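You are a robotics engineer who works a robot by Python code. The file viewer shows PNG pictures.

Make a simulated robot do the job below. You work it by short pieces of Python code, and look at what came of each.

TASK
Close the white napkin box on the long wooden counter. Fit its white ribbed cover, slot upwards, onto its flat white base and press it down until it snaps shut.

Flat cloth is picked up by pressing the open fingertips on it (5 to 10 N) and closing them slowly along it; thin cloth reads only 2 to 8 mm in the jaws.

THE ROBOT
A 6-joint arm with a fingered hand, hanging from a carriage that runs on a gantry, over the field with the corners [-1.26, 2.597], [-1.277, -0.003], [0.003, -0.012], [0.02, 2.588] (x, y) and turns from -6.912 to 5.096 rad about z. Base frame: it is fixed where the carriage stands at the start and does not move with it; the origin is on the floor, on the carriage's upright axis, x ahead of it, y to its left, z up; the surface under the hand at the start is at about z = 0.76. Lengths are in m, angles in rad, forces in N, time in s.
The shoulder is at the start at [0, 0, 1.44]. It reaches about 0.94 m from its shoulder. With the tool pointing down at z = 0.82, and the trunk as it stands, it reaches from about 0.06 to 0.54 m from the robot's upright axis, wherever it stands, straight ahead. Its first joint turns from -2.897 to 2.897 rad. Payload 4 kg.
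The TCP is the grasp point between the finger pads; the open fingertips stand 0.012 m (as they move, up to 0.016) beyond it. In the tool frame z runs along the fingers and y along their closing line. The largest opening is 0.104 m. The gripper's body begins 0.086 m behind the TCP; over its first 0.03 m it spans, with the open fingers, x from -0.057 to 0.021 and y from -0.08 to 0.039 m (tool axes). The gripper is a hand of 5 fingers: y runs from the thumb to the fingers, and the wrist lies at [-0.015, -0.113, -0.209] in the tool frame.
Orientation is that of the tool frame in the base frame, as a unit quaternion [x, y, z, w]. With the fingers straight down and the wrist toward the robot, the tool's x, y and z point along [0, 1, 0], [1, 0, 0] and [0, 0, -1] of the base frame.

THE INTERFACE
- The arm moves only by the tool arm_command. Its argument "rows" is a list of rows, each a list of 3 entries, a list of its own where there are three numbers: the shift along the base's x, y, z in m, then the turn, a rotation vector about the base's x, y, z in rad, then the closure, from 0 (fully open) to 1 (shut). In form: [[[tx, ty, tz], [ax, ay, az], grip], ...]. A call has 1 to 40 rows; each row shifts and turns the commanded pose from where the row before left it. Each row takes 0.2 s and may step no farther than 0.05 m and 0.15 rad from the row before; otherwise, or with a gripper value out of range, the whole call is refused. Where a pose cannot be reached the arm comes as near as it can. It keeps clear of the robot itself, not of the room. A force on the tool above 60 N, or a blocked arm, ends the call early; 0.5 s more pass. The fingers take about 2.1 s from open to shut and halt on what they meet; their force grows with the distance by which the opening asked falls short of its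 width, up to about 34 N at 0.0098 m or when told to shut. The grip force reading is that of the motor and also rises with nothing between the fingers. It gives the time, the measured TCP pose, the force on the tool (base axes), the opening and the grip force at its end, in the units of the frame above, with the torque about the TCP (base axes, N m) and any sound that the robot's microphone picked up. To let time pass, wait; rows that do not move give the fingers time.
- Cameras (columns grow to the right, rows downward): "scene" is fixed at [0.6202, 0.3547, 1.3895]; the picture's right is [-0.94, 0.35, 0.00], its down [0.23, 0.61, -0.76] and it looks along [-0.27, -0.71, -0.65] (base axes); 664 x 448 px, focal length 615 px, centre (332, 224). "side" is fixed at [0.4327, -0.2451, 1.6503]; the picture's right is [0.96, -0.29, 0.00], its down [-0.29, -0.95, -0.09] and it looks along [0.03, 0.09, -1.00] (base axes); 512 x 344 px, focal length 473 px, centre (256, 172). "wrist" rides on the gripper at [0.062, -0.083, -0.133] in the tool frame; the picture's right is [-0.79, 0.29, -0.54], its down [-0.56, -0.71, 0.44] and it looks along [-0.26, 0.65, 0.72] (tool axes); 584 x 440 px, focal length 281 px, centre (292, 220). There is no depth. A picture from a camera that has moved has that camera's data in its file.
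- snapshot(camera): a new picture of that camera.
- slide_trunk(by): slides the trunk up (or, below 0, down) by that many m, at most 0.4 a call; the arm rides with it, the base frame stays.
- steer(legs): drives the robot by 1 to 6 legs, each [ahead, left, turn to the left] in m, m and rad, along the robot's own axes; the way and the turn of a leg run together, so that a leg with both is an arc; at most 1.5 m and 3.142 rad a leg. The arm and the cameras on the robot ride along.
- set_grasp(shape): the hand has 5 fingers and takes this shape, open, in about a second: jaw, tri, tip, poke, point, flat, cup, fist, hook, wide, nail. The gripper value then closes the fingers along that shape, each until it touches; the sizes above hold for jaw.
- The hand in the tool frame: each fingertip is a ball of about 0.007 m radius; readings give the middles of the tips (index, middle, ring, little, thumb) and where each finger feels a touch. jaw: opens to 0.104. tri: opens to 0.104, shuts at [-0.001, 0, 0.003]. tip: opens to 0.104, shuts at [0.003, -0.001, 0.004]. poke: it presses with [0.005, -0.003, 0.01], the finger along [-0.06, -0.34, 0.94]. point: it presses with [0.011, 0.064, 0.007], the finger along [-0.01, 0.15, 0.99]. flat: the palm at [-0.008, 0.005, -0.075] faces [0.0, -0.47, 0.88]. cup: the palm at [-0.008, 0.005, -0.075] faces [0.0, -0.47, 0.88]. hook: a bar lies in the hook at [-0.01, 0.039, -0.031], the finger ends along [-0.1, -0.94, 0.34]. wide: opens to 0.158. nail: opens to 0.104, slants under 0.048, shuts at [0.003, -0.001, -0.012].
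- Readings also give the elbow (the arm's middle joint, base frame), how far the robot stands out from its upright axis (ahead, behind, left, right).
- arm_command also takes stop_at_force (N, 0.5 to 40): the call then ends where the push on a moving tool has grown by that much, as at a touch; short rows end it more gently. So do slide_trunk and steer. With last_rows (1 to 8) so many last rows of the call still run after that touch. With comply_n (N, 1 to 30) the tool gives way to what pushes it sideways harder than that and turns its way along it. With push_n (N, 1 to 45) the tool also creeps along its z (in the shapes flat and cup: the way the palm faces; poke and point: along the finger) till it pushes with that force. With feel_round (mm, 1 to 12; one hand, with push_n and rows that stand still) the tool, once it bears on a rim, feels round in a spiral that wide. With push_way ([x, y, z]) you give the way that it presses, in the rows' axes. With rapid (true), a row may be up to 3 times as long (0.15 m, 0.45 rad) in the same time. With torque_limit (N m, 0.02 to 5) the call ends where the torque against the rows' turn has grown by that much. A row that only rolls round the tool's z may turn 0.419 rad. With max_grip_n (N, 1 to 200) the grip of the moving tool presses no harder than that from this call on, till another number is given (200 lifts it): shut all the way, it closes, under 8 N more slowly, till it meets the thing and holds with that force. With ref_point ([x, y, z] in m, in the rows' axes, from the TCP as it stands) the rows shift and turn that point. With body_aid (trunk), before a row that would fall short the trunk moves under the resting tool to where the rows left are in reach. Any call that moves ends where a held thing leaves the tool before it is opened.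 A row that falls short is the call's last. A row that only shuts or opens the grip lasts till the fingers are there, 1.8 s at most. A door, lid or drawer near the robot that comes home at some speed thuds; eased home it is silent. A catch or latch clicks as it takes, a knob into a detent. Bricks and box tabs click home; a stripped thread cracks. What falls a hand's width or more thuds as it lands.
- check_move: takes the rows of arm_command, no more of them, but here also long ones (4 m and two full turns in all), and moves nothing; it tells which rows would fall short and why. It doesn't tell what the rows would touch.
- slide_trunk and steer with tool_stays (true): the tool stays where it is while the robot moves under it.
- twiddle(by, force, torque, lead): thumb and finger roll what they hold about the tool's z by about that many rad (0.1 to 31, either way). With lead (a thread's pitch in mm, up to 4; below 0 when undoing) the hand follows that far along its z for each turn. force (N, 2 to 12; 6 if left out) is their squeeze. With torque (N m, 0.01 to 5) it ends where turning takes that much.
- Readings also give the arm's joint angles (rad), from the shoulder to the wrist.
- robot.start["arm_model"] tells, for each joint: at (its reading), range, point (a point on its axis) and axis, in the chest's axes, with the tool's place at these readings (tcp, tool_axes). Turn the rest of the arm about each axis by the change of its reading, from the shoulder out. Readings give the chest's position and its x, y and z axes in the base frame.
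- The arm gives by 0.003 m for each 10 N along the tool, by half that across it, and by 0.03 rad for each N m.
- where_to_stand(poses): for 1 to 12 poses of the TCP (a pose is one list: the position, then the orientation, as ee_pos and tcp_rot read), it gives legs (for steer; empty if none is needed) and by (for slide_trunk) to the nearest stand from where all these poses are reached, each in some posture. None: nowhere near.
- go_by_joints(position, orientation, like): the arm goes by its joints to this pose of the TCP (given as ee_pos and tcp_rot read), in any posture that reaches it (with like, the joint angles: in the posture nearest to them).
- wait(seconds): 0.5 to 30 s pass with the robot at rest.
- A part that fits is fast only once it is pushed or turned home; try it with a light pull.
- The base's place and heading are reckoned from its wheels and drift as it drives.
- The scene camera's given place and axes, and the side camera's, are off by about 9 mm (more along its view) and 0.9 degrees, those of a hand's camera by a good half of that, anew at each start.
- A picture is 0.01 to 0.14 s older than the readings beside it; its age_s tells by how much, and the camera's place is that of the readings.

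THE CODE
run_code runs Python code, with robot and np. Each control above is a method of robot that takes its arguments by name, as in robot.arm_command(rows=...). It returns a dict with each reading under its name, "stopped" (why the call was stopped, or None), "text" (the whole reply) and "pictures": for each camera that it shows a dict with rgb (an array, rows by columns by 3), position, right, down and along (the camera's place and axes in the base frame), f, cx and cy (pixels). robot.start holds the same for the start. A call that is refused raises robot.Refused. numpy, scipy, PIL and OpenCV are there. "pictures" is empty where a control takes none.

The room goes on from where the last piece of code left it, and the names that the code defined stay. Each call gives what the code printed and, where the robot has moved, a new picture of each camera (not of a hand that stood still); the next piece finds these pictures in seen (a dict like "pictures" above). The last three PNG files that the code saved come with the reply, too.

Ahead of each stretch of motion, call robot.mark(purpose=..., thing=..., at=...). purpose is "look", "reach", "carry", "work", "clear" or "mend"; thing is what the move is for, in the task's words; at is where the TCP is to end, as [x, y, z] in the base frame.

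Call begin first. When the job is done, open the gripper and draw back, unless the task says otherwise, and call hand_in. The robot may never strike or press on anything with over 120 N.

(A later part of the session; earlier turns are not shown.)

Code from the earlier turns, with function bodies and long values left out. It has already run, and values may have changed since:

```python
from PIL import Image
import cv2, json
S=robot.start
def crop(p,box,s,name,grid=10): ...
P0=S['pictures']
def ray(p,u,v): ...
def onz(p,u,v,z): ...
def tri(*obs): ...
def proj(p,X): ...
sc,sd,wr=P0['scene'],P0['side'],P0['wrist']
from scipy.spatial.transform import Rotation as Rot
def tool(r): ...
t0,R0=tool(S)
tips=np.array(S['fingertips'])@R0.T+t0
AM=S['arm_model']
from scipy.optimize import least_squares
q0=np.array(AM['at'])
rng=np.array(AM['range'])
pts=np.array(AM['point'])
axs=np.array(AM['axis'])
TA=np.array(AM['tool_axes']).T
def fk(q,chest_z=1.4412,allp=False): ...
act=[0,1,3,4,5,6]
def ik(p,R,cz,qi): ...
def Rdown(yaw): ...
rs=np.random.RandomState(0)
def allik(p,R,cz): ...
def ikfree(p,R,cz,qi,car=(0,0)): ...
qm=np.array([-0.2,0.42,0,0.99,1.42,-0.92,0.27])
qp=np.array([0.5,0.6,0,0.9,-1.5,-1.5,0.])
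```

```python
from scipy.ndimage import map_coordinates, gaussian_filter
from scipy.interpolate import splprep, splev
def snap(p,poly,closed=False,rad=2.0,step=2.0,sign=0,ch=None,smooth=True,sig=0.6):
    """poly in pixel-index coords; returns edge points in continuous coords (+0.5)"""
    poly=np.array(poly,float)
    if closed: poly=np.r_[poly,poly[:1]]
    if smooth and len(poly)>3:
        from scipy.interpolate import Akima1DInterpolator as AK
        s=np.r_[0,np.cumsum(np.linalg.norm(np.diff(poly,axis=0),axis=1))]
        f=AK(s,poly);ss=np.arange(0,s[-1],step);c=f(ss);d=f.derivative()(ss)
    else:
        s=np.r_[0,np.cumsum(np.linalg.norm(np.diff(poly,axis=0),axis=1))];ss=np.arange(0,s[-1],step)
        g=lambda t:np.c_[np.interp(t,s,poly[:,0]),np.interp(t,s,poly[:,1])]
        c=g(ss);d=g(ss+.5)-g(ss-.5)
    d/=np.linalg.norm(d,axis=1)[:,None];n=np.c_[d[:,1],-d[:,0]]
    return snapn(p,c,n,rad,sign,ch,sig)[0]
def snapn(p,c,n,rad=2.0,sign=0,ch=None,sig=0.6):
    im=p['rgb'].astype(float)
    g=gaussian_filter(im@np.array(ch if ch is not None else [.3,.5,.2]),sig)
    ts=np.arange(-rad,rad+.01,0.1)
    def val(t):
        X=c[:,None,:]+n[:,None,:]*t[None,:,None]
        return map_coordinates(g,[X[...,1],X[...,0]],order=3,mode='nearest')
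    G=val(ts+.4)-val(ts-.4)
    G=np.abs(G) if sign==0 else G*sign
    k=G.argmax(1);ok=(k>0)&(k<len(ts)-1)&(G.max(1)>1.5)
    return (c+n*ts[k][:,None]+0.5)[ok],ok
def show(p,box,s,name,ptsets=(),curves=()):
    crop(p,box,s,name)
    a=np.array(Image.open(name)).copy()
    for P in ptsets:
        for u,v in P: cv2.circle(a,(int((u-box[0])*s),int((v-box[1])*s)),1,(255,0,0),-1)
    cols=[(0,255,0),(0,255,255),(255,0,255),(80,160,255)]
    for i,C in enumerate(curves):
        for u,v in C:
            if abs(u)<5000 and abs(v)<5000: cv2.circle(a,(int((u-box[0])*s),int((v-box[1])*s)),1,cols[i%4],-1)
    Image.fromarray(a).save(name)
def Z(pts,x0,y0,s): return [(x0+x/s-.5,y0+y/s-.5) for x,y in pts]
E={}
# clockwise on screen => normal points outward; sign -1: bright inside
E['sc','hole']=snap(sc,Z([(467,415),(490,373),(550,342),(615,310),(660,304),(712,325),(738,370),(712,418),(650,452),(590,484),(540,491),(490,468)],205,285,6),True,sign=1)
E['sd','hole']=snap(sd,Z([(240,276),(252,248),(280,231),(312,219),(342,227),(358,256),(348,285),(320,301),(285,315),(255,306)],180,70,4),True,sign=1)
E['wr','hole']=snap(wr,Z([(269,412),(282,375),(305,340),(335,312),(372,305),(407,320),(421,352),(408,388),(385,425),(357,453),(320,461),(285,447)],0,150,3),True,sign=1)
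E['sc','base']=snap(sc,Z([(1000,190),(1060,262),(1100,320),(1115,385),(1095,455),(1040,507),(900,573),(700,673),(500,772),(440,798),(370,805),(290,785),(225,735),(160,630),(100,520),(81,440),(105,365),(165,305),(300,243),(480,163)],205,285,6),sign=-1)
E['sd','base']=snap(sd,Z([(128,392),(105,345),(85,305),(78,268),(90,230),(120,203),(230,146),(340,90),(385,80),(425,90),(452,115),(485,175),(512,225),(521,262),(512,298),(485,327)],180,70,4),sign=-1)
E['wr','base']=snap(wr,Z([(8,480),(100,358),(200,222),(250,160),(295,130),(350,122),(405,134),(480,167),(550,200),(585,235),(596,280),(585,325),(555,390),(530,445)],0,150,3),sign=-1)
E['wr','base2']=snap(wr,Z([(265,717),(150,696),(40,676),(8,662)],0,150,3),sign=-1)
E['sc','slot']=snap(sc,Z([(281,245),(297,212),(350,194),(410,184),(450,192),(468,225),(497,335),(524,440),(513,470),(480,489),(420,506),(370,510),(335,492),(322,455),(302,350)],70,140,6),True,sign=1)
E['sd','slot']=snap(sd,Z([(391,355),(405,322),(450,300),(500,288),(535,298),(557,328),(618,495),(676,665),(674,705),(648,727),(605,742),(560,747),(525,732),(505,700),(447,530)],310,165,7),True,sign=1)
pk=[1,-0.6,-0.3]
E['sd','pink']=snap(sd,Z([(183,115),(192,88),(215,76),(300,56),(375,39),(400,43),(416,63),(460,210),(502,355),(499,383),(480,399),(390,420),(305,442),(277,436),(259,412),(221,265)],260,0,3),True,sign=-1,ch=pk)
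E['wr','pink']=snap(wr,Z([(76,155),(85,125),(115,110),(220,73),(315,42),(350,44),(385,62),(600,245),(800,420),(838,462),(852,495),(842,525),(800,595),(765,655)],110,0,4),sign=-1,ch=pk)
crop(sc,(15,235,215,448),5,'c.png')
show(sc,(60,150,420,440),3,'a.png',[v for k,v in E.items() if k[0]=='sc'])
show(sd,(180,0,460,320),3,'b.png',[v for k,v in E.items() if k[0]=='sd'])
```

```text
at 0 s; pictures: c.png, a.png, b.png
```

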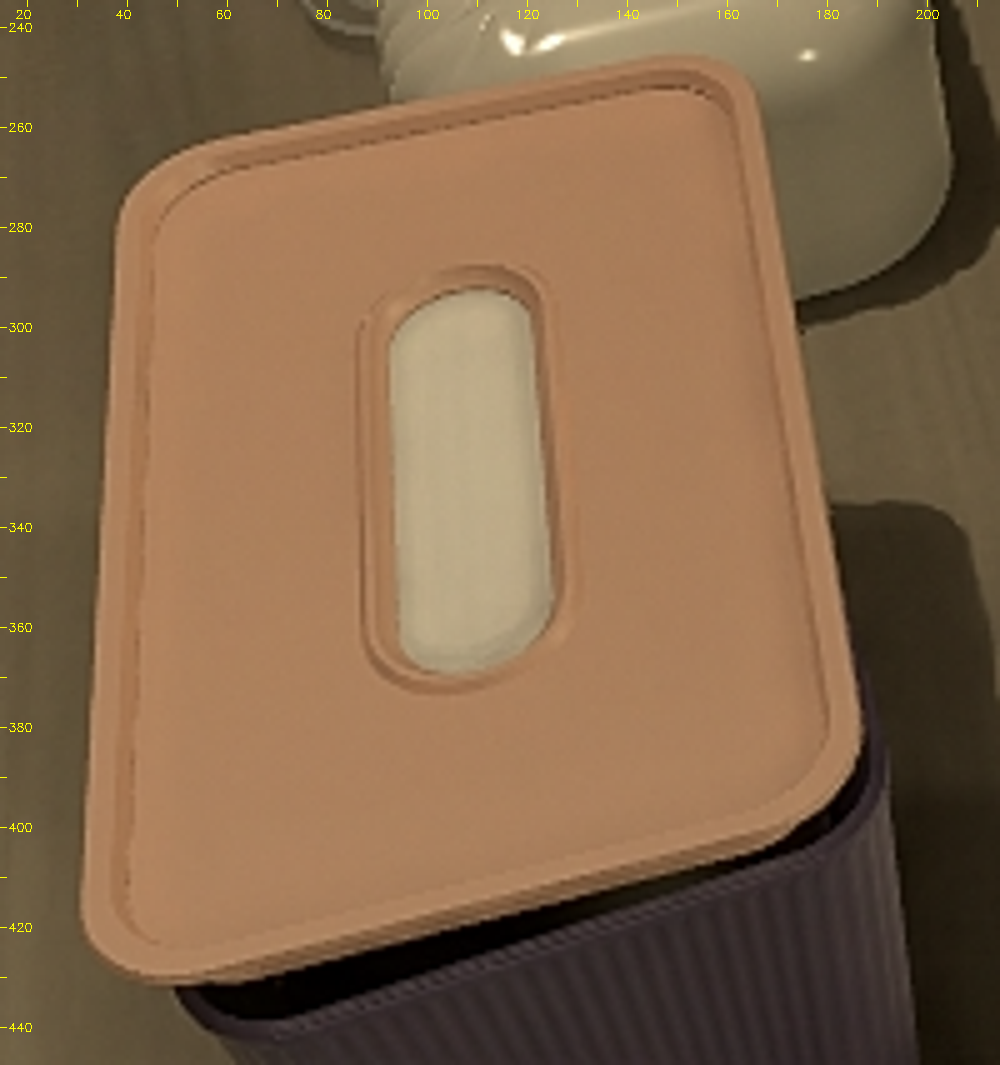

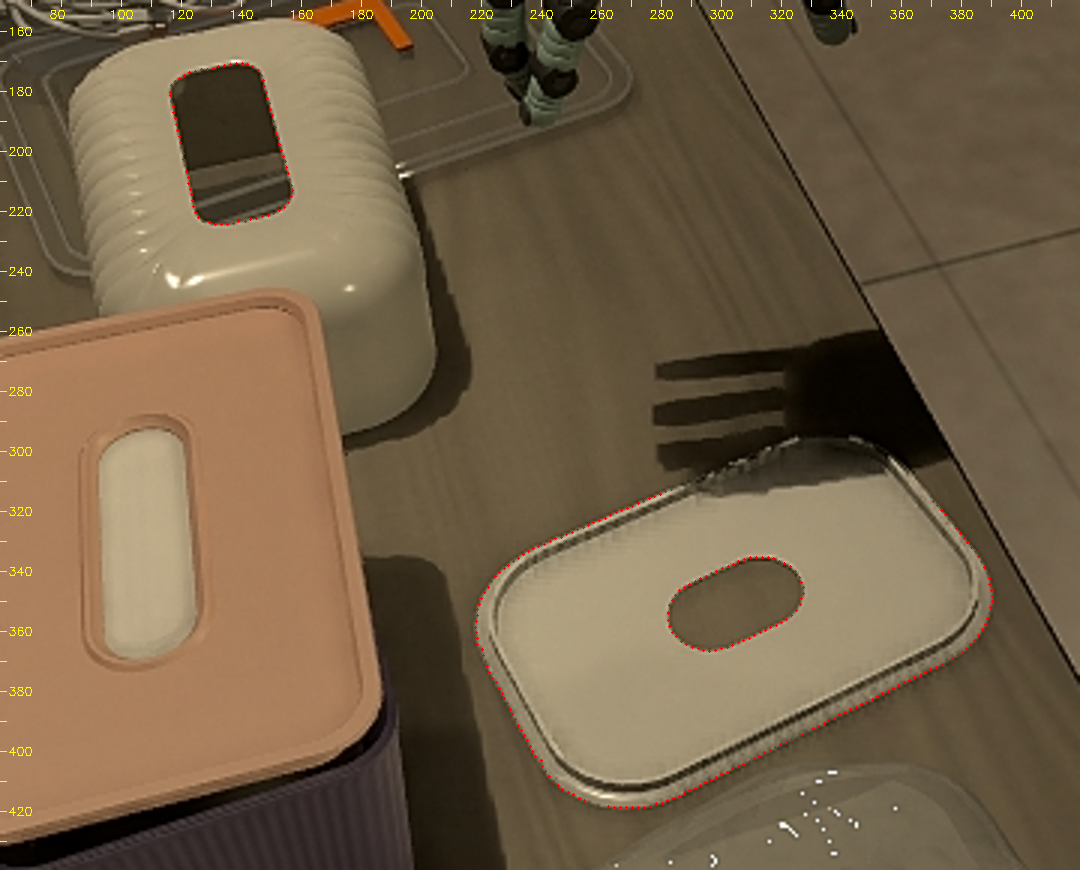

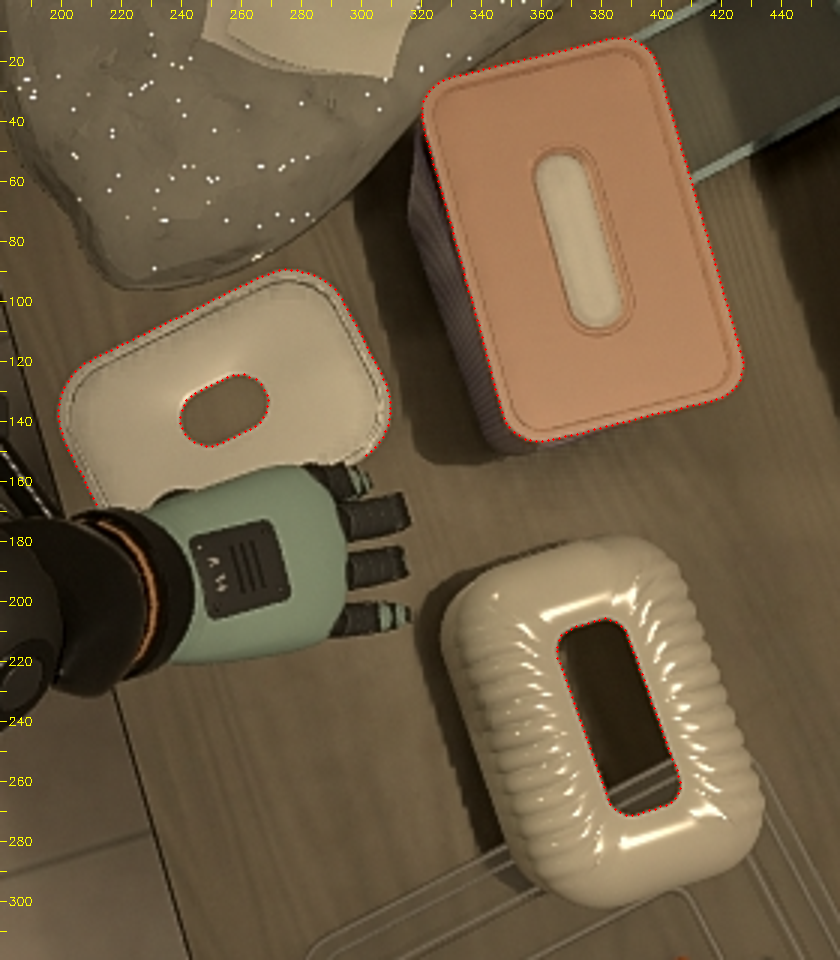

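```python
E['sc','pink']=snap(sc,Z([(84,860),(100,550),(114,250),(125,195),(165,158),(220,137),(440,96),(660,57),(715,58),(752,85),(765,130),(813,420),(860,700)],15,235,5),sign=-1,ch=pk)
# counter edge (dark line): take the boundary table->dark
def fitline(p,a,b,sign,rad=3): return snap(p,[a,b],sign=sign,rad=rad,step=5,smooth=False)
E['sc','edge']=np.r_[fitline(sc,(277,119),(345,240),-1),fitline(sc,(382,306),(458,443),-1)]
E['sd','edge']=np.r_[fitline(sd,(154,3),(183,115),1),fitline(sd,(220,240),(246,340),1)]
E['wr','edge']=fitline(wr,(3,392),(65,416),-1)
def RT(d): return Rot.from_rotvec(d[3:6]).as_matrix(),d[:3]
def corr(p,d,wrist=False):
    """camera correction in the camera's own axes"""
    C=np.c_[p['right'],p['down'],p['along']]
    U,_,Vt=np.linalg.svd(C);C=U@Vt
    R,t=RT(d);C2=C@R
    q=dict(p);q['position']=np.array(p['position'])+C@t;q['right'],q['down'],q['along']=C2.T
    return q
def rr(x,y,L,W,r):
    a=np.abs(x)-(L/2-r);b=np.abs(y)-(W/2-r)
    return np.hypot(np.maximum(a,0),np.maximum(b,0))+np.minimum(np.maximum(a,b),0)-r
def rays(p,uv):
    return p['along'][None]+np.outer((uv[:,0]-p['cx'])/p['f'],p['right'])+np.outer((uv[:,1]-p['cy'])/p['f'],p['down'])
def planeres(p,uv,c,R,fn):
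    def g(uv):
        d=rays(p,uv)@R;o=(p['position']-c)@R
        X=o+d*(-o[2]/d[:,2])[:,None]
        return fn(X[:,0],X[:,1])
    s=g(uv);gx=(g(uv+[.3,0])-g(uv-[.3,0]))/.6;gy=(g(uv+[0,.3])-g(uv-[0,.3]))/.6
    return s/np.hypot(gx,gy)
def Rz(a): return Rot.from_rotvec([0,0,a]).as_matrix()
def Rypr(a): return Rz(a[0])@Rot.from_rotvec([a[1],a[2],0]).as_matrix()
class Par:
    def __init__(s): s.v={};s.pr={}
    def add(s,k,v,sig=None,mean=None):
        s.v[k]=np.atleast_1d(np.array(v,float))
        if sig is not None: s.pr[k]=(s.v[k].copy() if mean is None else np.array(mean,float),np.array(sig,float))
    def solve(s,fn,keys=None,loss='soft_l1'):
        keys=keys or list(s.v);idx={};n=0
        for k in keys: idx[k]=slice(n,n+len(s.v[k]));n+=len(s.v[k])
        def un(x):
            d=dict(s.v);d.update({k:x[idx[k]] for k in keys});return d
        def f(x):
            d=un(x);r=np.concatenate([np.ravel(a) for a in fn(d).values()])
            if loss: r=np.sign(r)*np.sqrt(2*(np.sqrt(1+r*r)-1))
            return np.r_[r,np.concatenate([(d[k]-s.pr[k][0])/s.pr[k][1] for k in keys if k in s.pr]+[[]])]
        r=least_squares(f,np.concatenate([s.v[k] for k in keys]),x_scale='jac')
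        s.v=un(r.x);cov=np.linalg.pinv(r.jac.T@r.jac);s.sd={k:np.sqrt(np.diag(cov))[idx[k]] for k in keys}
        for k in keys: print(k,s.v[k],'+-',s.sd[k])
        print({k:round(float(np.sqrt(np.mean(np.square(a)))),2) for k,a in fn(s.v).items()})
PA=Par()
a9=np.radians(.9)/1.3
PA.add('sc',np.zeros(6),[.005,.005,.009,a9,a9,a9]);PA.add('sd',np.zeros(6),[.005,.005,.009,a9,a9,a9]);PA.add('wr',np.zeros(6),np.array([.005,.005,.009,a9,a9,a9])*.55)
PA.add('zt',[.76],[.006])
PA.add('base',[.474,-.098,np.radians(8)]);PA.add('bdim',[.195,.135,.035]);PA.add('hole',[.055,.038]);PA.add('bh',[.002,.003],[.002,.002])
PA.add('pink',[.675,-.09,.92,np.pi/2,0,0]);PA.add('pdim',[.19,.13,.015])
PA.add('slot',[.63,-.335,.88,np.pi/2,0,0]);PA.add('sdim',[.105,.042,.012])
PA.add('edge',[.355,0])
tipobs={'sc':[(0,(240.5,186.3)),(4,(337.5,159))],'wr':[(0,(297.5,211)),(1,(320,226)),(2,(345.5,239.5))]}
def res0(d):
    C={'sc':corr(sc,d['sc']),'sd':corr(sd,d['sd']),'wr':corr(wr,d['wr'])};o={}
    for (c,n),uv in E.items():
        p=C[c];zt=d['zt'][0]
        if n.startswith('base'): r=planeres(p,uv,np.r_[d['base'][:2],zt+d['bh'][0]],Rz(d['base'][2]),lambda x,y:rr(x,y,*d['bdim']))
        elif n=='hole': r=planeres(p,uv,np.r_[d['base'][:2],zt+d['bh'][1]],Rz(d['base'][2]),lambda x,y:rr(x,y,*d['hole'],d['hole'][1]/2))
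        elif n=='pink': r=planeres(p,uv,d['pink'][:3],Rypr(d['pink'][3:]),lambda x,y:rr(x,y,*d['pdim']))
        elif n=='slot': r=planeres(p,uv,d['slot'][:3],Rypr(d['slot'][3:]),lambda x,y:rr(x,y,*d['sdim']))
        elif n=='edge': r=planeres(p,uv,np.r_[d['edge'][0],0,zt],Rz(d['edge'][1]),lambda x,y:x)
        o[c+n]=r/1.0
    for c,l in tipobs.items():
        o[c+'tip']=np.array([proj(C[c],tips[i])[0]-uv for i,uv in l])/1.2
    return o
PA.solve(res0)
print(np.degrees(PA.v['slot'][3:]),np.degrees(PA.v['base'][2]))
```

```text
sc [ 0.0035  0.0048  0.0127 -0.014   0.0031 -0.0007] +- [0.0027 0.0022 0.0052 0.0028 0.0037 0.0035]
sd [-0.0008  0.0047 -0.0001  0.0068  0.0053  0.0034] +- [0.0026 0.0032 0.0051 0.004  0.0031 0.0045]
wr [ 0.0034 -0.0057 -0.0003 -0.0035 -0.0046 -0.0026] +- [0.001  0.0009 0.0016 0.0038 0.0039 0.0042]
zt [0.7563] +- [0.0024]
base [ 0.4791 -0.0983  0.1667] +- [0.0011 0.0012 0.0049]
bdim [0.2002 0.1349 0.0402] +- [0.0016 0.0011 0.0006]
hole [0.0583 0.0362] +- [0.0006 0.0004]
bh [0.0013 0.0016] +- [0.001 0.001]
pink [ 0.6826 -0.0884  0.9053  1.5169 -0.0128  0.0099] +- [0.0019 0.0013 0.0015 0.0046 0.0044 0.0043]
pdim [0.2072 0.1322 0.0212] +- [0.0017 0.0011 0.0006]
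slot [ 0.6315 -0.3426  0.8606  1.5807 -0.003   0.0649] +- [0.0017 0.0017 0.0017 0.0071 0.0276 0.0094]
sdim [0.1065 0.041  0.0131] +- [0.0012 0.0005 0.0011]
edge [ 0.3646 -0.0067] +- [0.0016 0.0046]
{'schole': 0.14, 'sdhole': 0.12, 'wrhole': 0.17, 'scbase': 0.19, 'sdbase': 0.14, 'wrbase': 0.46, 'wrbase2': 0.19, 'scslot': 0.15, 'sdslot': 0.12, 'sdpink': 0.12, 'wrpink': 0.2, 'scpink': 0.14, 'scedge': 0.09, 'sdedge': 0.21, 'wredge': 0.92, 'sctip': 0.5, 'wrtip': 0.3}
[90.566  -0.1739  3.7199] 9.549636022657777
at 0 s; pictures: none, as the robot has not moved
```

```python
from scipy.spatial import ConvexHull
def rrpts(L,W,r,n=10):
    r=max(r,1e-4);out=[]
    for k,(sx,sy) in enumerate(((1,1),(-1,1),(-1,-1),(1,-1))):
        a=np.linspace(k*np.pi/2,(k+1)*np.pi/2,n)
        out.append(np.c_[sx*(L/2-r)+r*np.cos(a),sy*(W/2-r)+r*np.sin(a)])
    return np.concatenate(out)
def dense(P,step=0.003):
    P=np.r_[P,P[:1]];s=np.r_[0,np.cumsum(np.linalg.norm(np.diff(P,axis=0),axis=1))];t=np.arange(0,s[-1],step)
    return np.stack([np.interp(t,s,P[:,i]) for i in range(P.shape[1])],1)
def coverpts(cd):
    L,W,r,H,Rh,Rv,tp=cd;out=[]   # origin: top centre
    out.append(np.c_[rrpts(L,W,r),np.full(40,-H)])
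    for a in np.linspace(0,np.pi/2,10):
        i=tp+Rh*(1-np.cos(a));out.append(np.c_[rrpts(L-2*i,W-2*i,max(r-i,0.002)),np.full(40,-Rv+Rv*np.sin(a))])
    return np.concatenate(out)
def hullres(p,X,uv):
    h=ConvexHull(proj(p,X));return (uv@h.equations[:,:2].T+h.equations[:,2]).max(1)
EC={}
EC['sc']=np.r_[snap(sc,Z([(139,685),(115,540),(90,390),(77,295),(90,245),(135,190),(200,152),(330,121),(470,97),(540,99),(600,120),(650,165),(685,250),(715,335)],70,140,6),sign=-1),
   snap(sc,Z([(757,460),(785,560),(803,670),(812,750),(800,815),(760,870),(700,910),(635,929)],70,140,6),sign=-1)]
EC['sd']=snap(sd,Z([(119,330),(135,265),(180,208),(245,165),(400,112),(500,96),(570,100),(630,130),(675,180),(725,305),(785,460),(835,600),(872,700),(865,780),(825,845),(760,888),(660,922),(560,957),(490,965),(410,948),(340,905),(285,840),(240,725),(180,550),(130,400)],310,165,7),True,sign=-1)
EC['wr']=snap(wr,Z([(910,464),(865,438),(825,405),(807,360),(812,315),(832,268),(850,232)],0,150,3),sign=-1)
PA.add('cd',[.2,.135,.04,.098,.03,.03,.002],[.01,.01,.01,.02,.02,.02,.01])
def res1(d):
    o=res0(d);C={'sc':corr(sc,d['sc']),'sd':corr(sd,d['sd']),'wr':corr(wr,d['wr'])}
    X=coverpts(d['cd'])@Rypr(d['slot'][3:]).T+d['slot'][:3]
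    for c in EC: o[c+'cov']=hullres(C[c],X,EC[c])
    o['rest']=np.array([(X[:,2].min()-d['zt'][0])/.001])
    return o
PA.solve(res1)
d=PA.v;C={'sc':corr(sc,d['sc']),'sd':corr(sd,d['sd']),'wr':corr(wr,d['wr'])}
X=coverpts(d['cd'])@Rypr(d['slot'][3:]).T+d['slot'][:3]
print(np.degrees(d['slot'][3:]))
show(sc,(70,140,220,310),6,'a.png',[EC['sc']],[proj(C['sc'],X)])
show(sd,(310,165,450,315),6,'b.png',[EC['sd']],[proj(C['sd'],X)])
show(wr,(240,180,450,440),4,'c.png',[EC['wr']],[proj(C['wr'],X)])
```

```text
sc [ 0.0032  0.0046  0.0128 -0.0141  0.0033 -0.0011] +- [0.0027 0.002  0.005  0.0026 0.0036 0.0034]
sd [-0.0012  0.0037 -0.0005  0.0057  0.0058  0.0035] +- [0.0025 0.0029 0.005  0.0035 0.003  0.0044]
wr [ 0.0034 -0.0057 -0.0004 -0.0033 -0.0046 -0.0027] +- [0.0009 0.0009 0.0016 0.0037 0.0036 0.0039]
zt [0.7564] +- [0.0023]
base [ 0.4791 -0.0983  0.167 ] +- [0.0011 0.0011 0.0049]
bdim [0.2002 0.1349 0.0402] +- [0.0015 0.001  0.0006]
hole [0.0583 0.0362] +- [0.0005 0.0004]
bh [0.0013 0.0015] +- [0.0008 0.0008]
pink [ 0.6826 -0.0883  0.9053  1.5169 -0.0129  0.0103] +- [0.0018 0.0012 0.0014 0.0046 0.0044 0.0039]
pdim [0.2072 0.1322 0.0212] +- [0.0016 0.001  0.0006]
slot [ 0.6315 -0.3425  0.8606  1.5845 -0.0078  0.0638] +- [0.0017 0.0016 0.0016 0.005  0.0054 0.0061]
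sdim [0.1066 0.041  0.0131] +- [0.0011 0.0004 0.0011]
edge [ 0.3646 -0.0066] +- [0.0016 0.0045]
cd [ 0.2     0.1354  0.0409  0.0977  0.0293  0.0263 -0.0006] +- [0.0019 0.0014 0.0009 0.0012 0.0027 0.0022 0.0005]
{'schole': 0.14, 'sdhole': 0.12, 'wrhole': 0.18, 'scbase': 0.2, 'sdbase': 0.13, 'wrbase': 0.46, 'wrbase2': 0.19, 'scslot': 0.16, 'sdslot': 0.15, 'sdpink': 0.12, 'wrpink': 0.2, 'scpink': 0.14, 'scedge': 0.1, 'sdedge': 0.25, 'wredge': 0.92, 'sctip': 0.47, 'wrtip': 0.3, 'sccov': 0.41, 'sdcov': 0.49, 'wrcov': 0.12, 'rest': 0.18}
[90.7848 -0.4483  3.6559]
at 0 s; pictures: a.png, b.png, c.png
```

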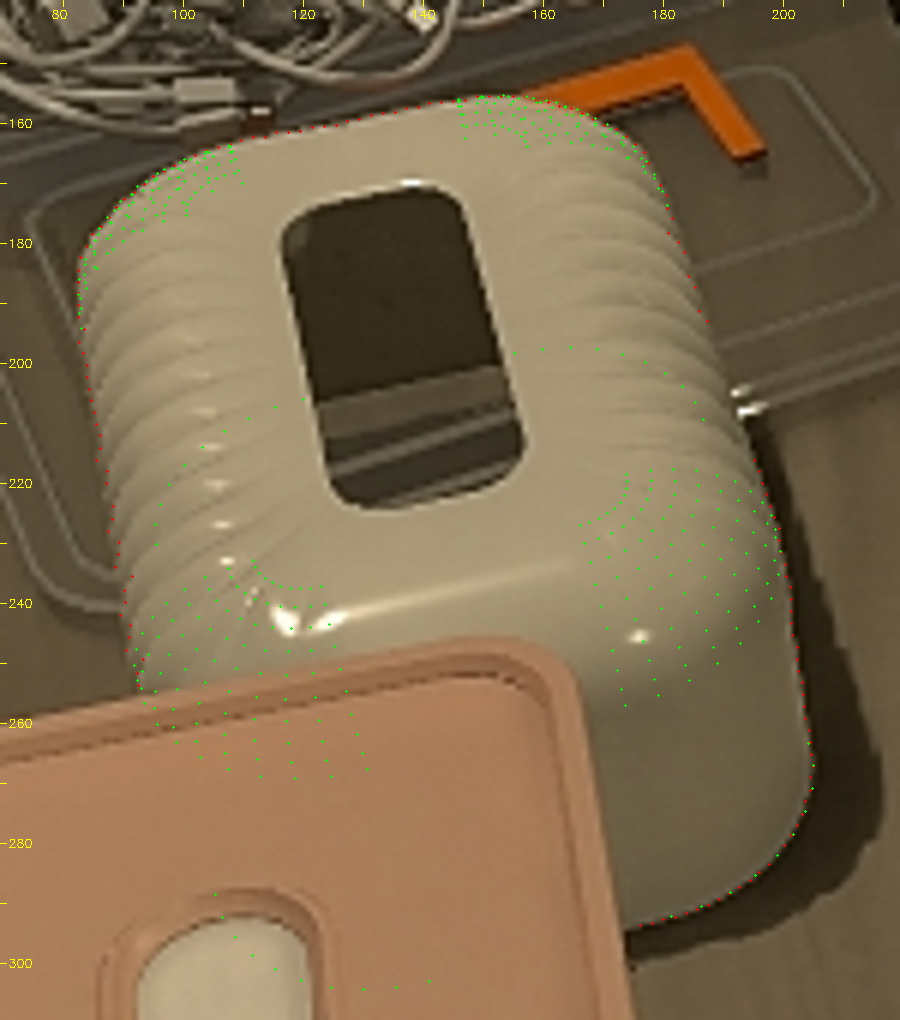

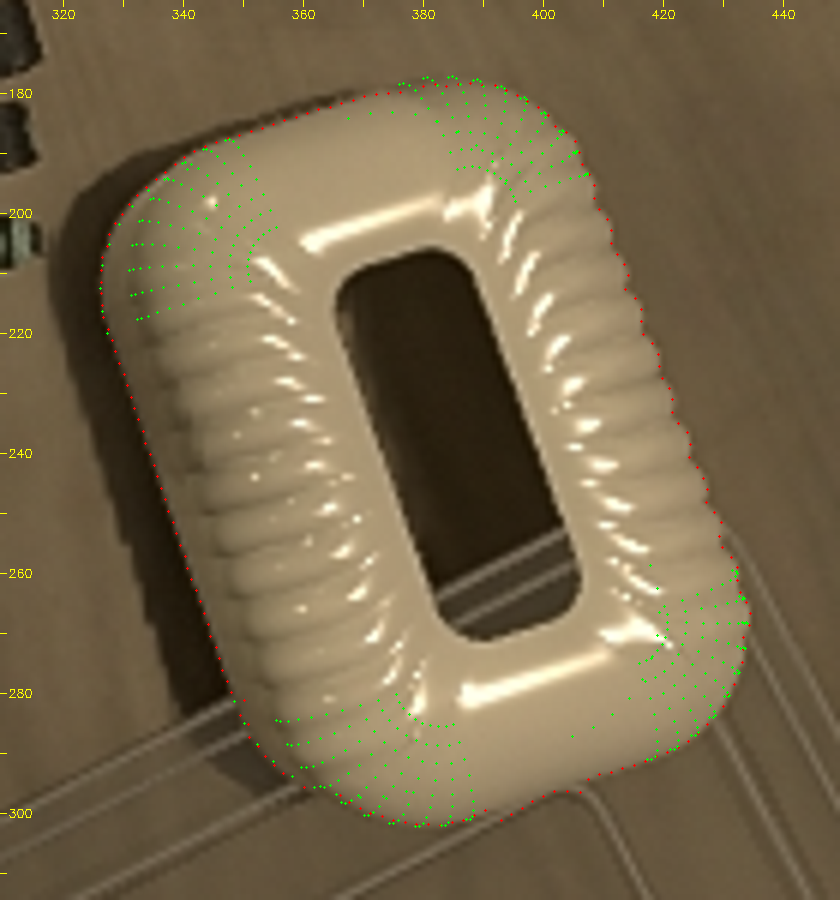

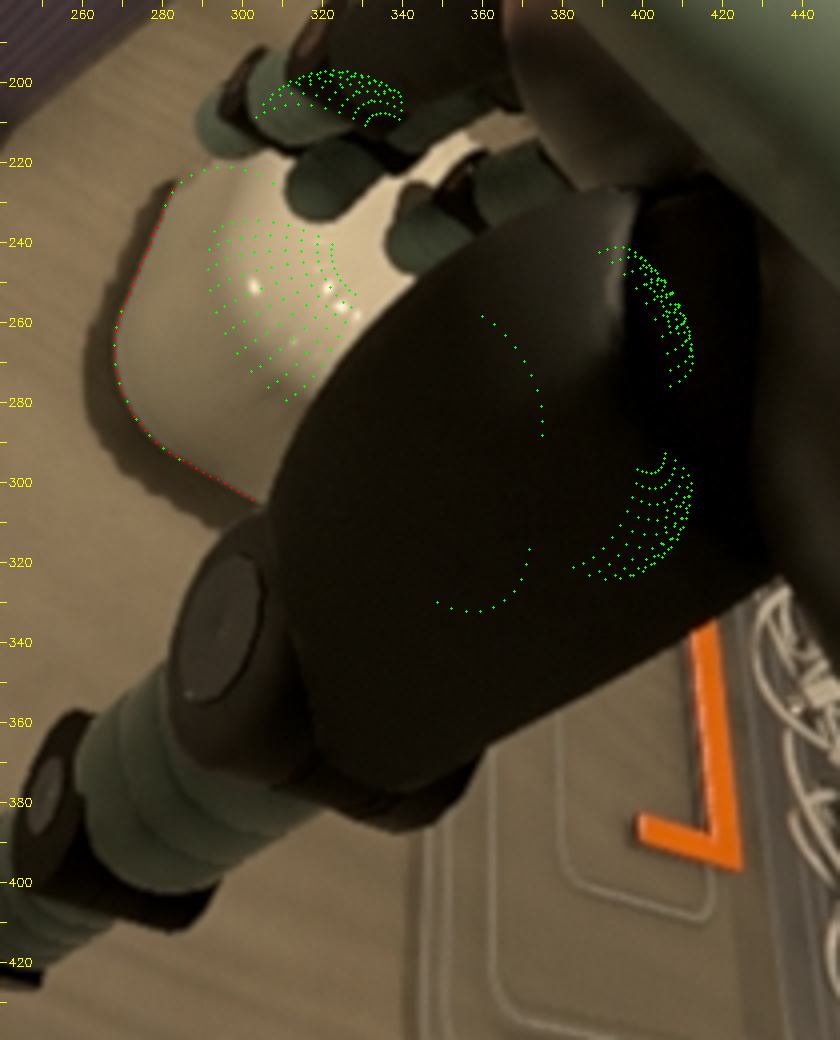

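```python
d=PA.v
Rc=Rypr(d['slot'][3:]);ctop=d['slot'][:3].copy()
Rg=Rc@np.diag([1,-1,-1.])
pg=ctop+Rc@np.array([0.004,0,-0.045])
print(pg,Rot.from_matrix(Rg).as_quat())
robot.mark(purpose='reach',thing='white ribbed cover',at=[float(x) for x in pg])
r=robot.set_grasp(shape='wide');print(r['text'])
last=r
ps=robot.snapshot(camera='scene')['pictures']['scene'];pd_=robot.snapshot(camera='side')['pictures']['side']
crop(ps,(185,50,385,205),5,'a.png');crop(pd_,(190,130,350,240),6,'b.png')
```

```text
[ 0.6318 -0.3414  0.8155] [ 0.7019  0.7116 -0.0196  0.0255]
time_s: 0.9
ee_pos: [0.4607, -0.197, 0.9648]
tcp_rot: [0.708, 0.707, 0.0, 0.0]
ft_force: [-1.2, -0.5, 0.1]
moment: [0.01, 0.01, 0.02]
grip_width: 0.1545
gripper_force: 0.1
shape: wide
fingertips: [[0.0144, 0.0829, -0.016], [-0.0103, 0.0857, -0.0151], [-0.0344, 0.0836, -0.0182], [-0.0592, 0.0742, -0.0352], [-0.0004, -0.0845, -0.0138]]
joint angles: [0.74, 0.323, 0.0, 1.709, -1.459, -1.152, 0.82]
elbow: [0.1157, -0.1037, 1.0989]
trunk travel left (down, up): [-0.39, 0.208]
robot x, y, heading: [-0.0001, 0.0037, -0.003]
stands out: [0.56, 0.1, 0.1, 0.327]
chest position: [0.0001, -0.0004, 1.4412]
chest axes: [[1.0, 0.0, 0.0], [0.0, 1.0, 0.0], [0.0, 0.0, 1.0]]
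at 1 s; pictures: scene, wrist, side, a.png, b.png
```

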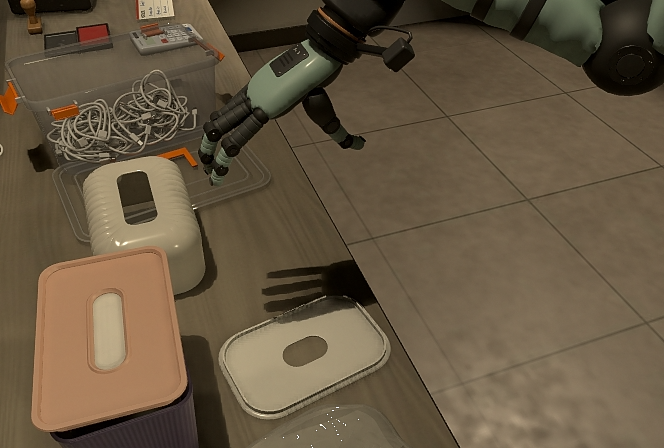

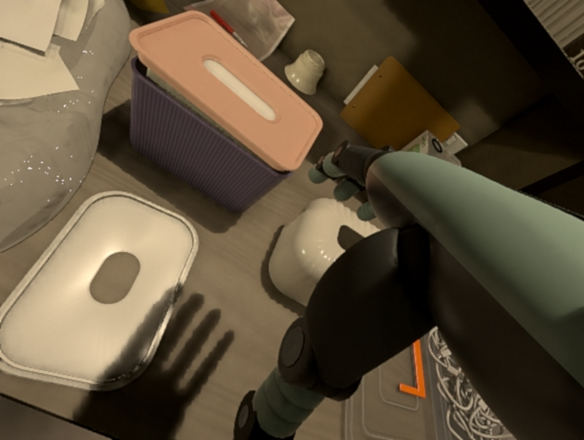

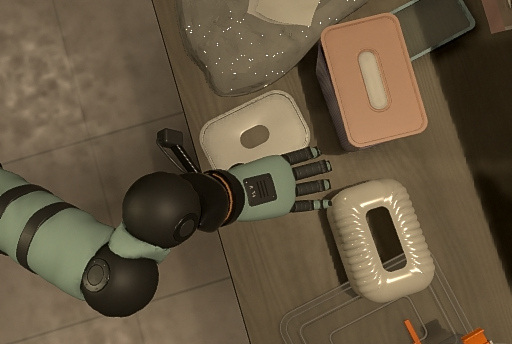

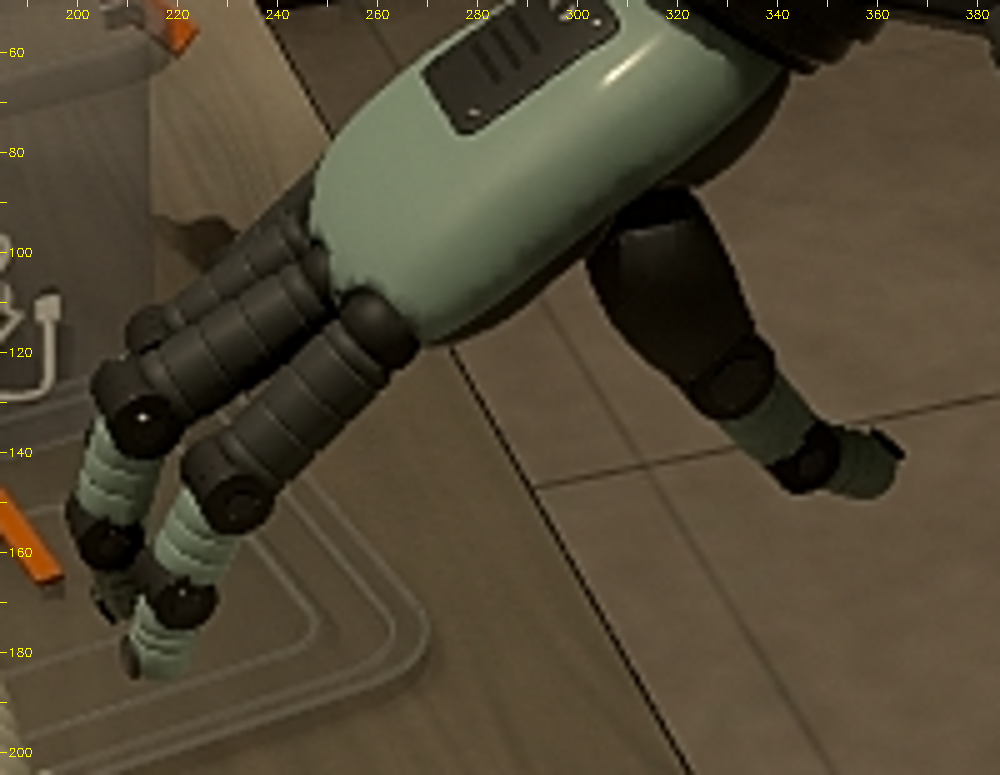

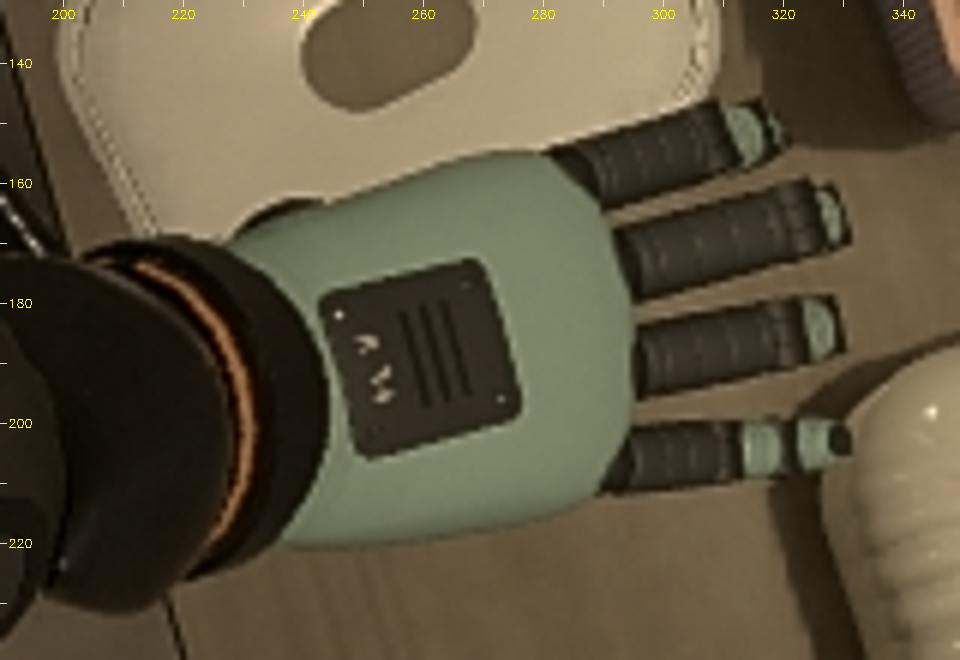

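```python
Csc=corr(sc,PA.v['sc']);Csd=corr(sd,PA.v['sd'])
def ontool(p,u,v,x,t=t0,R=R0):
    o,dd=ray(p,u,v);o=(o-t)@R;dd=dd@R
    return o+dd*(x-o[0])/dd[0]
def Zc(pts,x0,y0,s): return [(x0+x/s,y0+y/s) for x,y in pts]
print('wide')
for n,(u,v),x in zip(['iMCP','iPIP','iDIP','itip','mMCP','mPIP','mDIP','tCMC','tMCP','tIP','ttip'],Zc([(378,330),(228,480),(178,588),(160,652),(310,275),(135,400),(105,525),(650,230),(728,372),(800,455),(862,468)],185,50,5),[.011,.013,.014,.0144,-.01,-.01,-.01,.004,.002,.001,0]):
    print(n,ontool(Csc,u,v,x))
print('jaw')
for n,(u,v),x in zip(['iMCP','iPIP','iDIP','itip','mPIP','mDIP','tCMC','tMCP','tIP','ttip'],Zc([(385,310),(318,588),(280,740),(248,815),(155,510),(165,680),(765,200),(850,390),(900,545),(927,622)],205,70,7),[.011,.011,.011,.011,-.01,-.01,.004,.002,.001,0]):
    print(n,ontool(Csc,u,v,x))
print('thumb inner edge wide',[ontool(Csc,u,v,0.002)[1:] for u,v in Zc([(585,260),(605,315),(645,360),(690,395),(730,440),(775,480),(830,492),(870,498)],185,50,5)])
print('thumb inner edge jaw',[ontool(Csc,u,v,0.002)[1:] for u,v in Zc([(672,230),(690,290),(735,360),(790,415),(815,480),(840,550),(885,630),(925,665)],205,70,7)])
tw=np.array(last['fingertips'])@R0.T+t0
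print(proj(Csc,tw),Zc([(160,652),(862,468)],185,50,5),proj(Csd,tw))
pw=seen['wrist'];crop(pw,(200,120,460,440),3,'a.png');print(proj(corr(pw,PA.v['wr']),tw))
```

```text
wide
iMCP [ 0.011  0.029 -0.08 ]
iPIP [ 0.013   0.0637 -0.0527]
iDIP [ 0.014   0.0773 -0.0293]
itip [ 0.0144  0.083  -0.0142]
mMCP [-0.01    0.0375 -0.083 ]
mPIP [-0.01    0.0771 -0.0613]
mDIP [-0.01    0.0874 -0.0321]
tCMC [ 0.004  -0.0325 -0.0872]
tMCP [ 0.002  -0.0508 -0.0473]
tIP [ 0.001  -0.0688 -0.0207]
ttip [ 0.     -0.0847 -0.0128]
jaw
iMCP [ 0.011   0.0295 -0.0821]
iPIP [ 0.011   0.0435 -0.0365]
iDIP [ 0.011   0.0519 -0.0099]
itip [0.011  0.0583 0.0031]
mPIP [-0.01    0.0631 -0.042 ]
mDIP [-0.01    0.0651 -0.0104]
tCMC [ 0.004  -0.0317 -0.0843]
tMCP [ 0.002  -0.0459 -0.0466]
tIP [ 0.001  -0.0549 -0.0146]
ttip [ 0.     -0.0601  0.0026]
thumb inner edge wide [array([-0.0187, -0.0817]), array([-0.0227, -0.0676]), array([-0.0316, -0.0545]), array([-0.0419, -0.0433]), array([-0.0513, -0.0294]), array([-0.0623, -0.016 ]), array([-0.076 , -0.0095]), array([-0.0861, -0.0054])]
thumb inner edge jaw [array([-0.0175, -0.0809]), array([-0.0201, -0.0701]), array([-0.027 , -0.0562]), array([-0.0359, -0.0443]), array([-0.0399, -0.0312]), array([-0.0441, -0.0168]), array([-0.0519,  0.0009]), array([-0.0591,  0.0098])]
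[[216.9114 179.0045]
 [209.5011 167.3592]
 [206.4348 152.7563]
 [208.1182 126.8747]
 [357.1325 142.7364]] [(217.0, 180.4), (357.4, 143.6)] [[315.7212 152.5008]
 [322.7356 168.4247]
 [326.8121 184.7991]
 [327.7114 203.0833]
 [206.4411 196.4261]]
[[318.3151 172.1208]
 [343.5623 190.383 ]
 [369.3046 208.6485]
 [410.0929 226.2914]
 [237.2002 481.7934]]
at 1 s; pictures: a.png
```

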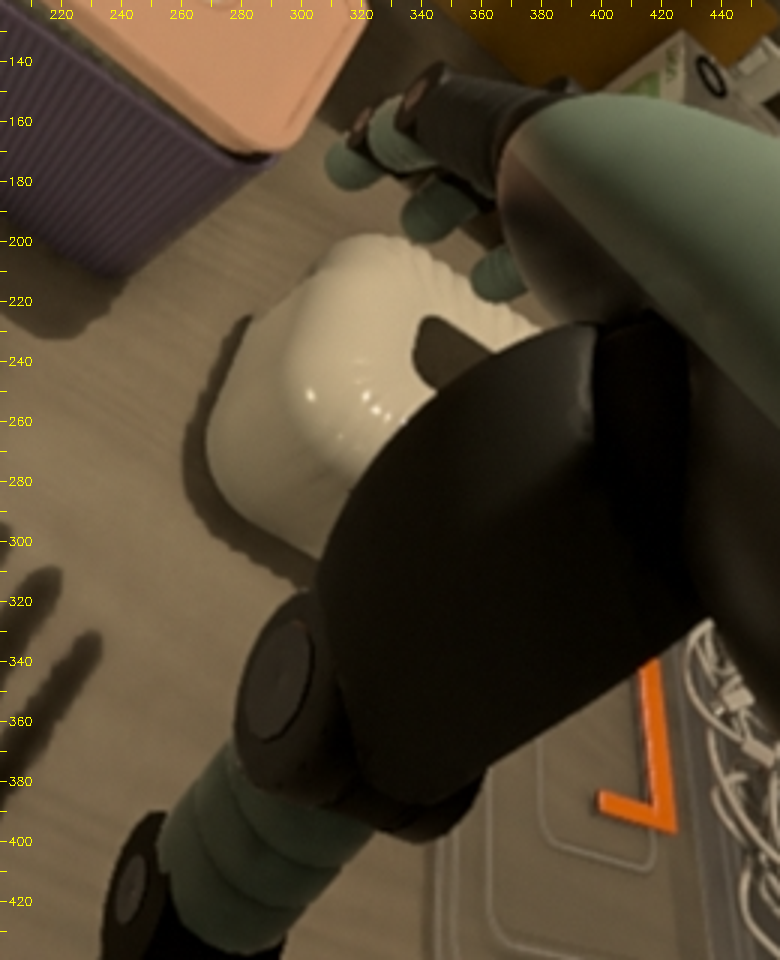

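```python
Cwr=corr(pw,PA.v['wr'])
J={}
for n,(u,v),x in zip(['iPIP','iDIP','mPIP','mDIP','tMCP','tIP'],Zc([(236,500),(183,600),(143,420),(108,543),(735,385),(805,463)],185,50,5),[.022,.022,-.001,-.002,.0115,.010]):
    J[n]=ontool(Csc,u,v,x)[1:];print(n,J[n])
x,e=tri((Csc,185+735/5,50+385/5),(Cwr,200+276/3,120+683/3));print('tMCP disc',(x-t0)@R0,e)
x,e=tri((Csc,185+805/5,50+463/5),(Cwr,200+124/3,120+880/3));print('tIP disc',(x-t0)@R0,e)
x,e=tri((Csc,185+236/5,50+500/5),(Cwr,200+412/3,120+88/3));print('iPIP disc',(x-t0)@R0,e)
x,e=tri((Csc,185+183/5,50+600/5),(Cwr,200+361/3,120+121/3));print('iDIP disc',(x-t0)@R0,e)
ch={'t':[((-.0325,-.087),.015),(J['tMCP'],.0105),(J['tIP'],.0085),((-.0845,-.0138),.0075)],
    'i':[((.029,-.08),.009),(J['iPIP'],.0085),(J['iDIP'],.0075),((.0829,-.016),.007)],
    'm':[((.0375,-.083),.009),(J['mPIP'],.0085),(J['mDIP'],.0075),((.0857,-.0151),.007)]}
def samp(c):
    o=[]
    for (a,ra),(b,rb) in zip(c[:-1],c[1:]):
        for s in np.linspace(0,1,40): o.append(np.r_[np.array(a)*(1-s)+np.array(b)*s,ra*(1-s)+rb*s])
    return np.array(o)
SM={k:samp(c) for k,c in ch.items()}
def gap(k,th,cy,top):
    P=SM[k];h=P[:,0]*np.cos(th)+P[:,1]*np.sin(th)-cy;dn=-P[:,0]*np.sin(th)+P[:,1]*np.cos(th)-top
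    a=np.maximum(np.abs(h)-(.068-.028),0);b=np.maximum(.028-dn,0)
    g=np.hypot(a,b)-.028-P[:,2];i=g.argmin()
    return g[i],np.degrees(np.arctan2(b[i],a[i])),dn[i],i//40
for thd in (-10,-5,0,5,10,15,20):
    th=np.radians(thd)
    s=least_squares(lambda x:[gap('t',th,*x)[0],min(gap('i',th,*x)[0],gap('m',th,*x)[0])],[0.005,-.035])
    print(thd,s.x,[(k,np.round(gap(k,th,*s.x),4)) for k in SM])
```

```text
iPIP [ 0.0641 -0.0536]
iDIP [ 0.0777 -0.0318]
mPIP [ 0.0773 -0.0619]
mDIP [ 0.0883 -0.0329]
tMCP [-0.0489 -0.05  ]
tIP [-0.0663 -0.0247]
tMCP disc [ 0.0149 -0.0476 -0.0523] [0.0, 0.0]
tIP disc [ 0.0117 -0.0663 -0.0255] [0.0007, 0.0007]
iPIP disc [ 0.022   0.0637 -0.0524] [0.001, 0.001]
iDIP disc [ 0.0208  0.0771 -0.0298] [0.0009, 0.0009]
-10 [ 0.0061 -0.0392] [('t', array([ 0.    , 48.428 ,  0.0005,  1.    ])), ('i', array([-0.    , 23.9554,  0.0135,  1.    ])), ('m', array([0.0059, 0.    , 0.0392, 2.    ]))]
-5 [ 0.0073 -0.0384] [('t', array([ 0.    , 43.6657,  0.0025,  1.    ])), ('i', array([ 0.    , 14.9598,  0.0189,  2.    ])), ('m', array([0.0044, 0.    , 0.0308, 2.    ]))]
0 [ 0.0081 -0.0374] [('t', array([ 0.    , 38.5126,  0.0049,  1.    ])), ('i', array([ 0.    , 19.7025,  0.0161,  2.    ])), ('m', array([0.0031, 8.615 , 0.0223, 2.    ]))]
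5 [ 0.0091 -0.0372] [('t', array([ 0.    , 33.5341,  0.0074,  1.    ])), ('i', array([-0.    , 24.9166,  0.0132,  2.    ])), ('m', array([ 0.0024, 20.8549,  0.0147,  2.    ]))]
10 [ 0.0103 -0.0379] [('t', array([ 0.    , 28.4887,  0.0101,  1.    ])), ('i', array([ 0.    , 35.272 ,  0.0078,  2.    ])), ('m', array([ 0.0022, 32.176 ,  0.0082,  2.    ]))]
15 [ 0.0115 -0.0399] [('t', array([ 0.    , 23.1341,  0.0131,  1.    ])), ('i', array([-0.    , 45.7187,  0.0029,  2.    ])), ('m', array([ 0.002 , 42.3049,  0.0031,  2.    ]))]
20 [ 0.0124 -0.0427] [('t', array([ 0.    , 17.8689,  0.0163,  1.    ])), ('i', array([-0.    , 55.0203, -0.0007,  2.    ])), ('m', array([ 0.0019, 51.3736, -0.0008,  2.    ]))]
at 1 s; pictures: none, as the robot has not moved
```

```python
from scipy.spatial.transform import Slerp
from scipy.interpolate import CubicSpline
def path_rows(r,way,grip,vmax=0.035,wmax=0.11,nmin=3,g0=None):
    """way: list of (pos,R); smooth rows from reading r"""
    t,R=tool(r) if isinstance(r,dict) else r
    Ps=np.array([t]+[w[0] for w in way]);Rs=Rot.from_matrix([R]+[w[1] for w in way])
    seg=np.maximum(np.linalg.norm(np.diff(Ps,axis=0),axis=1)/vmax,(Rs[1:]*Rs[:-1].inv()).magnitude()/wmax)+1e-6
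    s=np.r_[0,np.cumsum(seg)];n=max(nmin,int(np.ceil(s[-1]))+2)
    w=np.minimum(np.minimum(np.arange(n)+.7,np.arange(n)[::-1]+.5)/2.2,1);u=np.r_[0,np.cumsum(w)];u=u/u[-1]*s[-1];u[-1]=s[-1]
    P=CubicSpline(s,Ps,bc_type='natural')(u);Q=Slerp(s,Rs)(u)
    gs=np.linspace(grip if g0 is None else g0,grip,n+1)
    rows=[[(P[i+1]-P[i]).tolist(),(Q[i+1]*Q[i].inv()).as_rotvec().tolist(),float(gs[i+1])] for i in range(n)]
    return rows,P,Q
def grasp_pose(ctop,Rc,top=-0.037,cy=0.008,th=np.radians(2)):
    Rg=Rc@np.diag([1,-1,-1.])@Rot.from_rotvec([-th,0,0]).as_matrix()
    return ctop+Rc@np.array([0.005,cy,top]),Rg
pg,Rg=grasp_pose(ctop,Rc)
print(pg,Rg, 'thumb/finger z',(Rg@[0,-.08,0])[2],(Rg@[0,.08,0])[2])
pre=pg+[0,0,0.125]
rows,P,Q=path_rows(last,[(pre,Rg)],0.0)
print(robot.check_move(rows=rows)['text'])
q=q0
for p_,Q_ in zip(P,Q):
    q,e=ikfree(p_,Q_.as_matrix(),1.4412,q);print(np.round(q[act],2),round(e,4))
print(ikfree(pg,Rg,1.33,q))
```

```text
[ 0.6237 -0.34    0.8233] [[-0.0134  0.999   0.0436]
 [ 0.9979  0.0162 -0.0631]
 [-0.0638  0.0426 -0.9971]] thumb/finger z -0.0034113127591734204 0.0034113127591734204
every row is in reach
fingertips at the last pose, as now bent (base frame): [[0.707, -0.323, 0.968], [0.709, -0.347, 0.968], [0.708, -0.371, 0.973], [0.697, -0.395, 0.991], [0.539, -0.34, 0.96]]
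[ 0.74  0.32  1.71 -1.45 -1.15  0.81] 0.0
[ 0.74  0.33  1.68 -1.4  -1.15  0.75] 0.0
[ 0.73  0.36  1.6  -1.28 -1.14  0.63] 0.0
[ 0.72  0.41  1.49 -1.13 -1.12  0.48] 0.0
[ 0.71  0.47  1.38 -1.   -1.09  0.33] 0.0
[ 0.7   0.53  1.25 -0.88 -1.05  0.2 ] 0.0
[ 0.69  0.61  1.1  -0.77 -1.    0.08] 0.0
[ 0.68  0.7   0.92 -0.66 -0.93 -0.04] 0.0
[ 0.67  0.78  0.77 -0.59 -0.86 -0.12] 0.0
[ 0.67  0.81  0.71 -0.57 -0.83 -0.15] 0.0
(array([ 0.6666,  0.8156,  0.    ,  0.6455, -0.5375, -0.7873, -0.1881]), np.float64(2.214236160179095e-11))
at 1 s; pictures: scene, wrist, side
```

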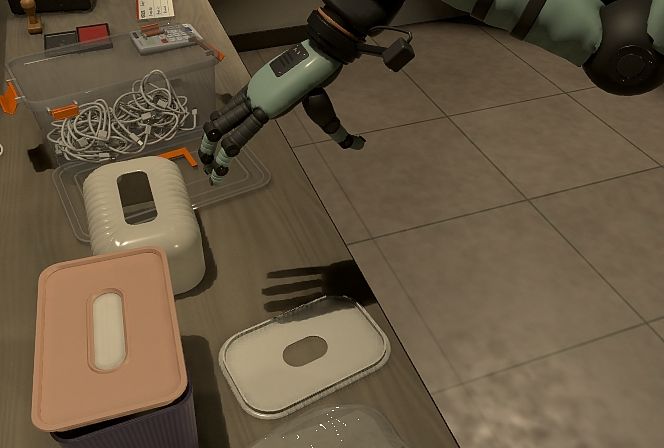

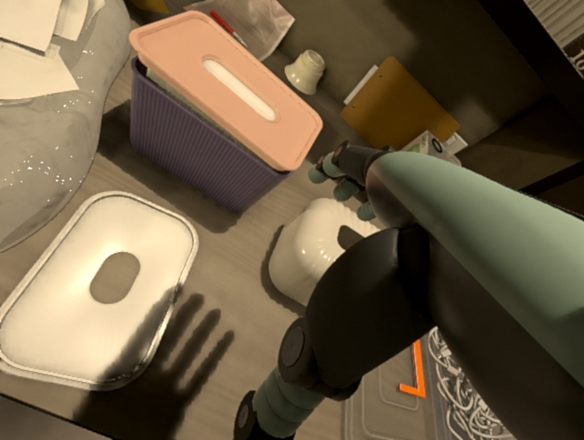

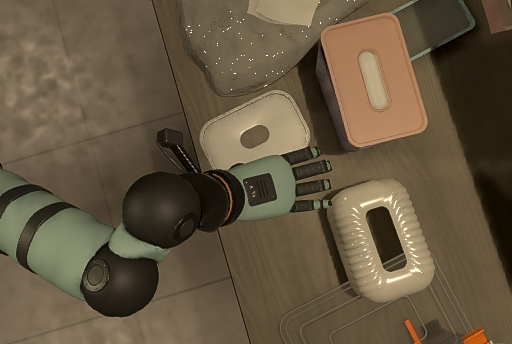

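```python
robot.mark(purpose='reach',thing='white ribbed cover',at=[float(x) for x in pg])
r1=robot.arm_command(rows=rows);print(r1['text']);last=r1
```

```text
time_s: 3.1
ee_pos: [0.6229, -0.3398, 0.949]
tcp_rot: [0.701, 0.712, -0.008, 0.038]
ft_force: [0.1, 0.0, -0.4]
moment: [0.05, -0.01, 0.02]
grip_width: 0.1556
gripper_force: 0.0
shape: wide
fingertips: [[0.0139, 0.0853, -0.017], [-0.0099, 0.0858, -0.0153], [-0.0337, 0.085, -0.02], [-0.0603, 0.0784, -0.04], [-0.0003, -0.085, -0.0138]]
joint angles: [0.668, 0.803, 0.0, 0.719, -0.569, -0.84, -0.145]
elbow: [0.2318, -0.1848, 1.2071]
joints allow a turn about the tool's z of: [1.222, -0.175]
trunk travel left (down, up): [-0.39, 0.208]
robot x, y, heading: [-0.0001, 0.0037, -0.003]
stands out: [0.722, 0.1, 0.1, 0.404]
chest position: [0.0001, -0.0004, 1.4412]
chest axes: [[1.0, 0.0, 0.0], [0.0, 1.0, -0.0001], [0.0, 0.0001, 1.0]]
at 3 s; pictures: scene, wrist, side
```

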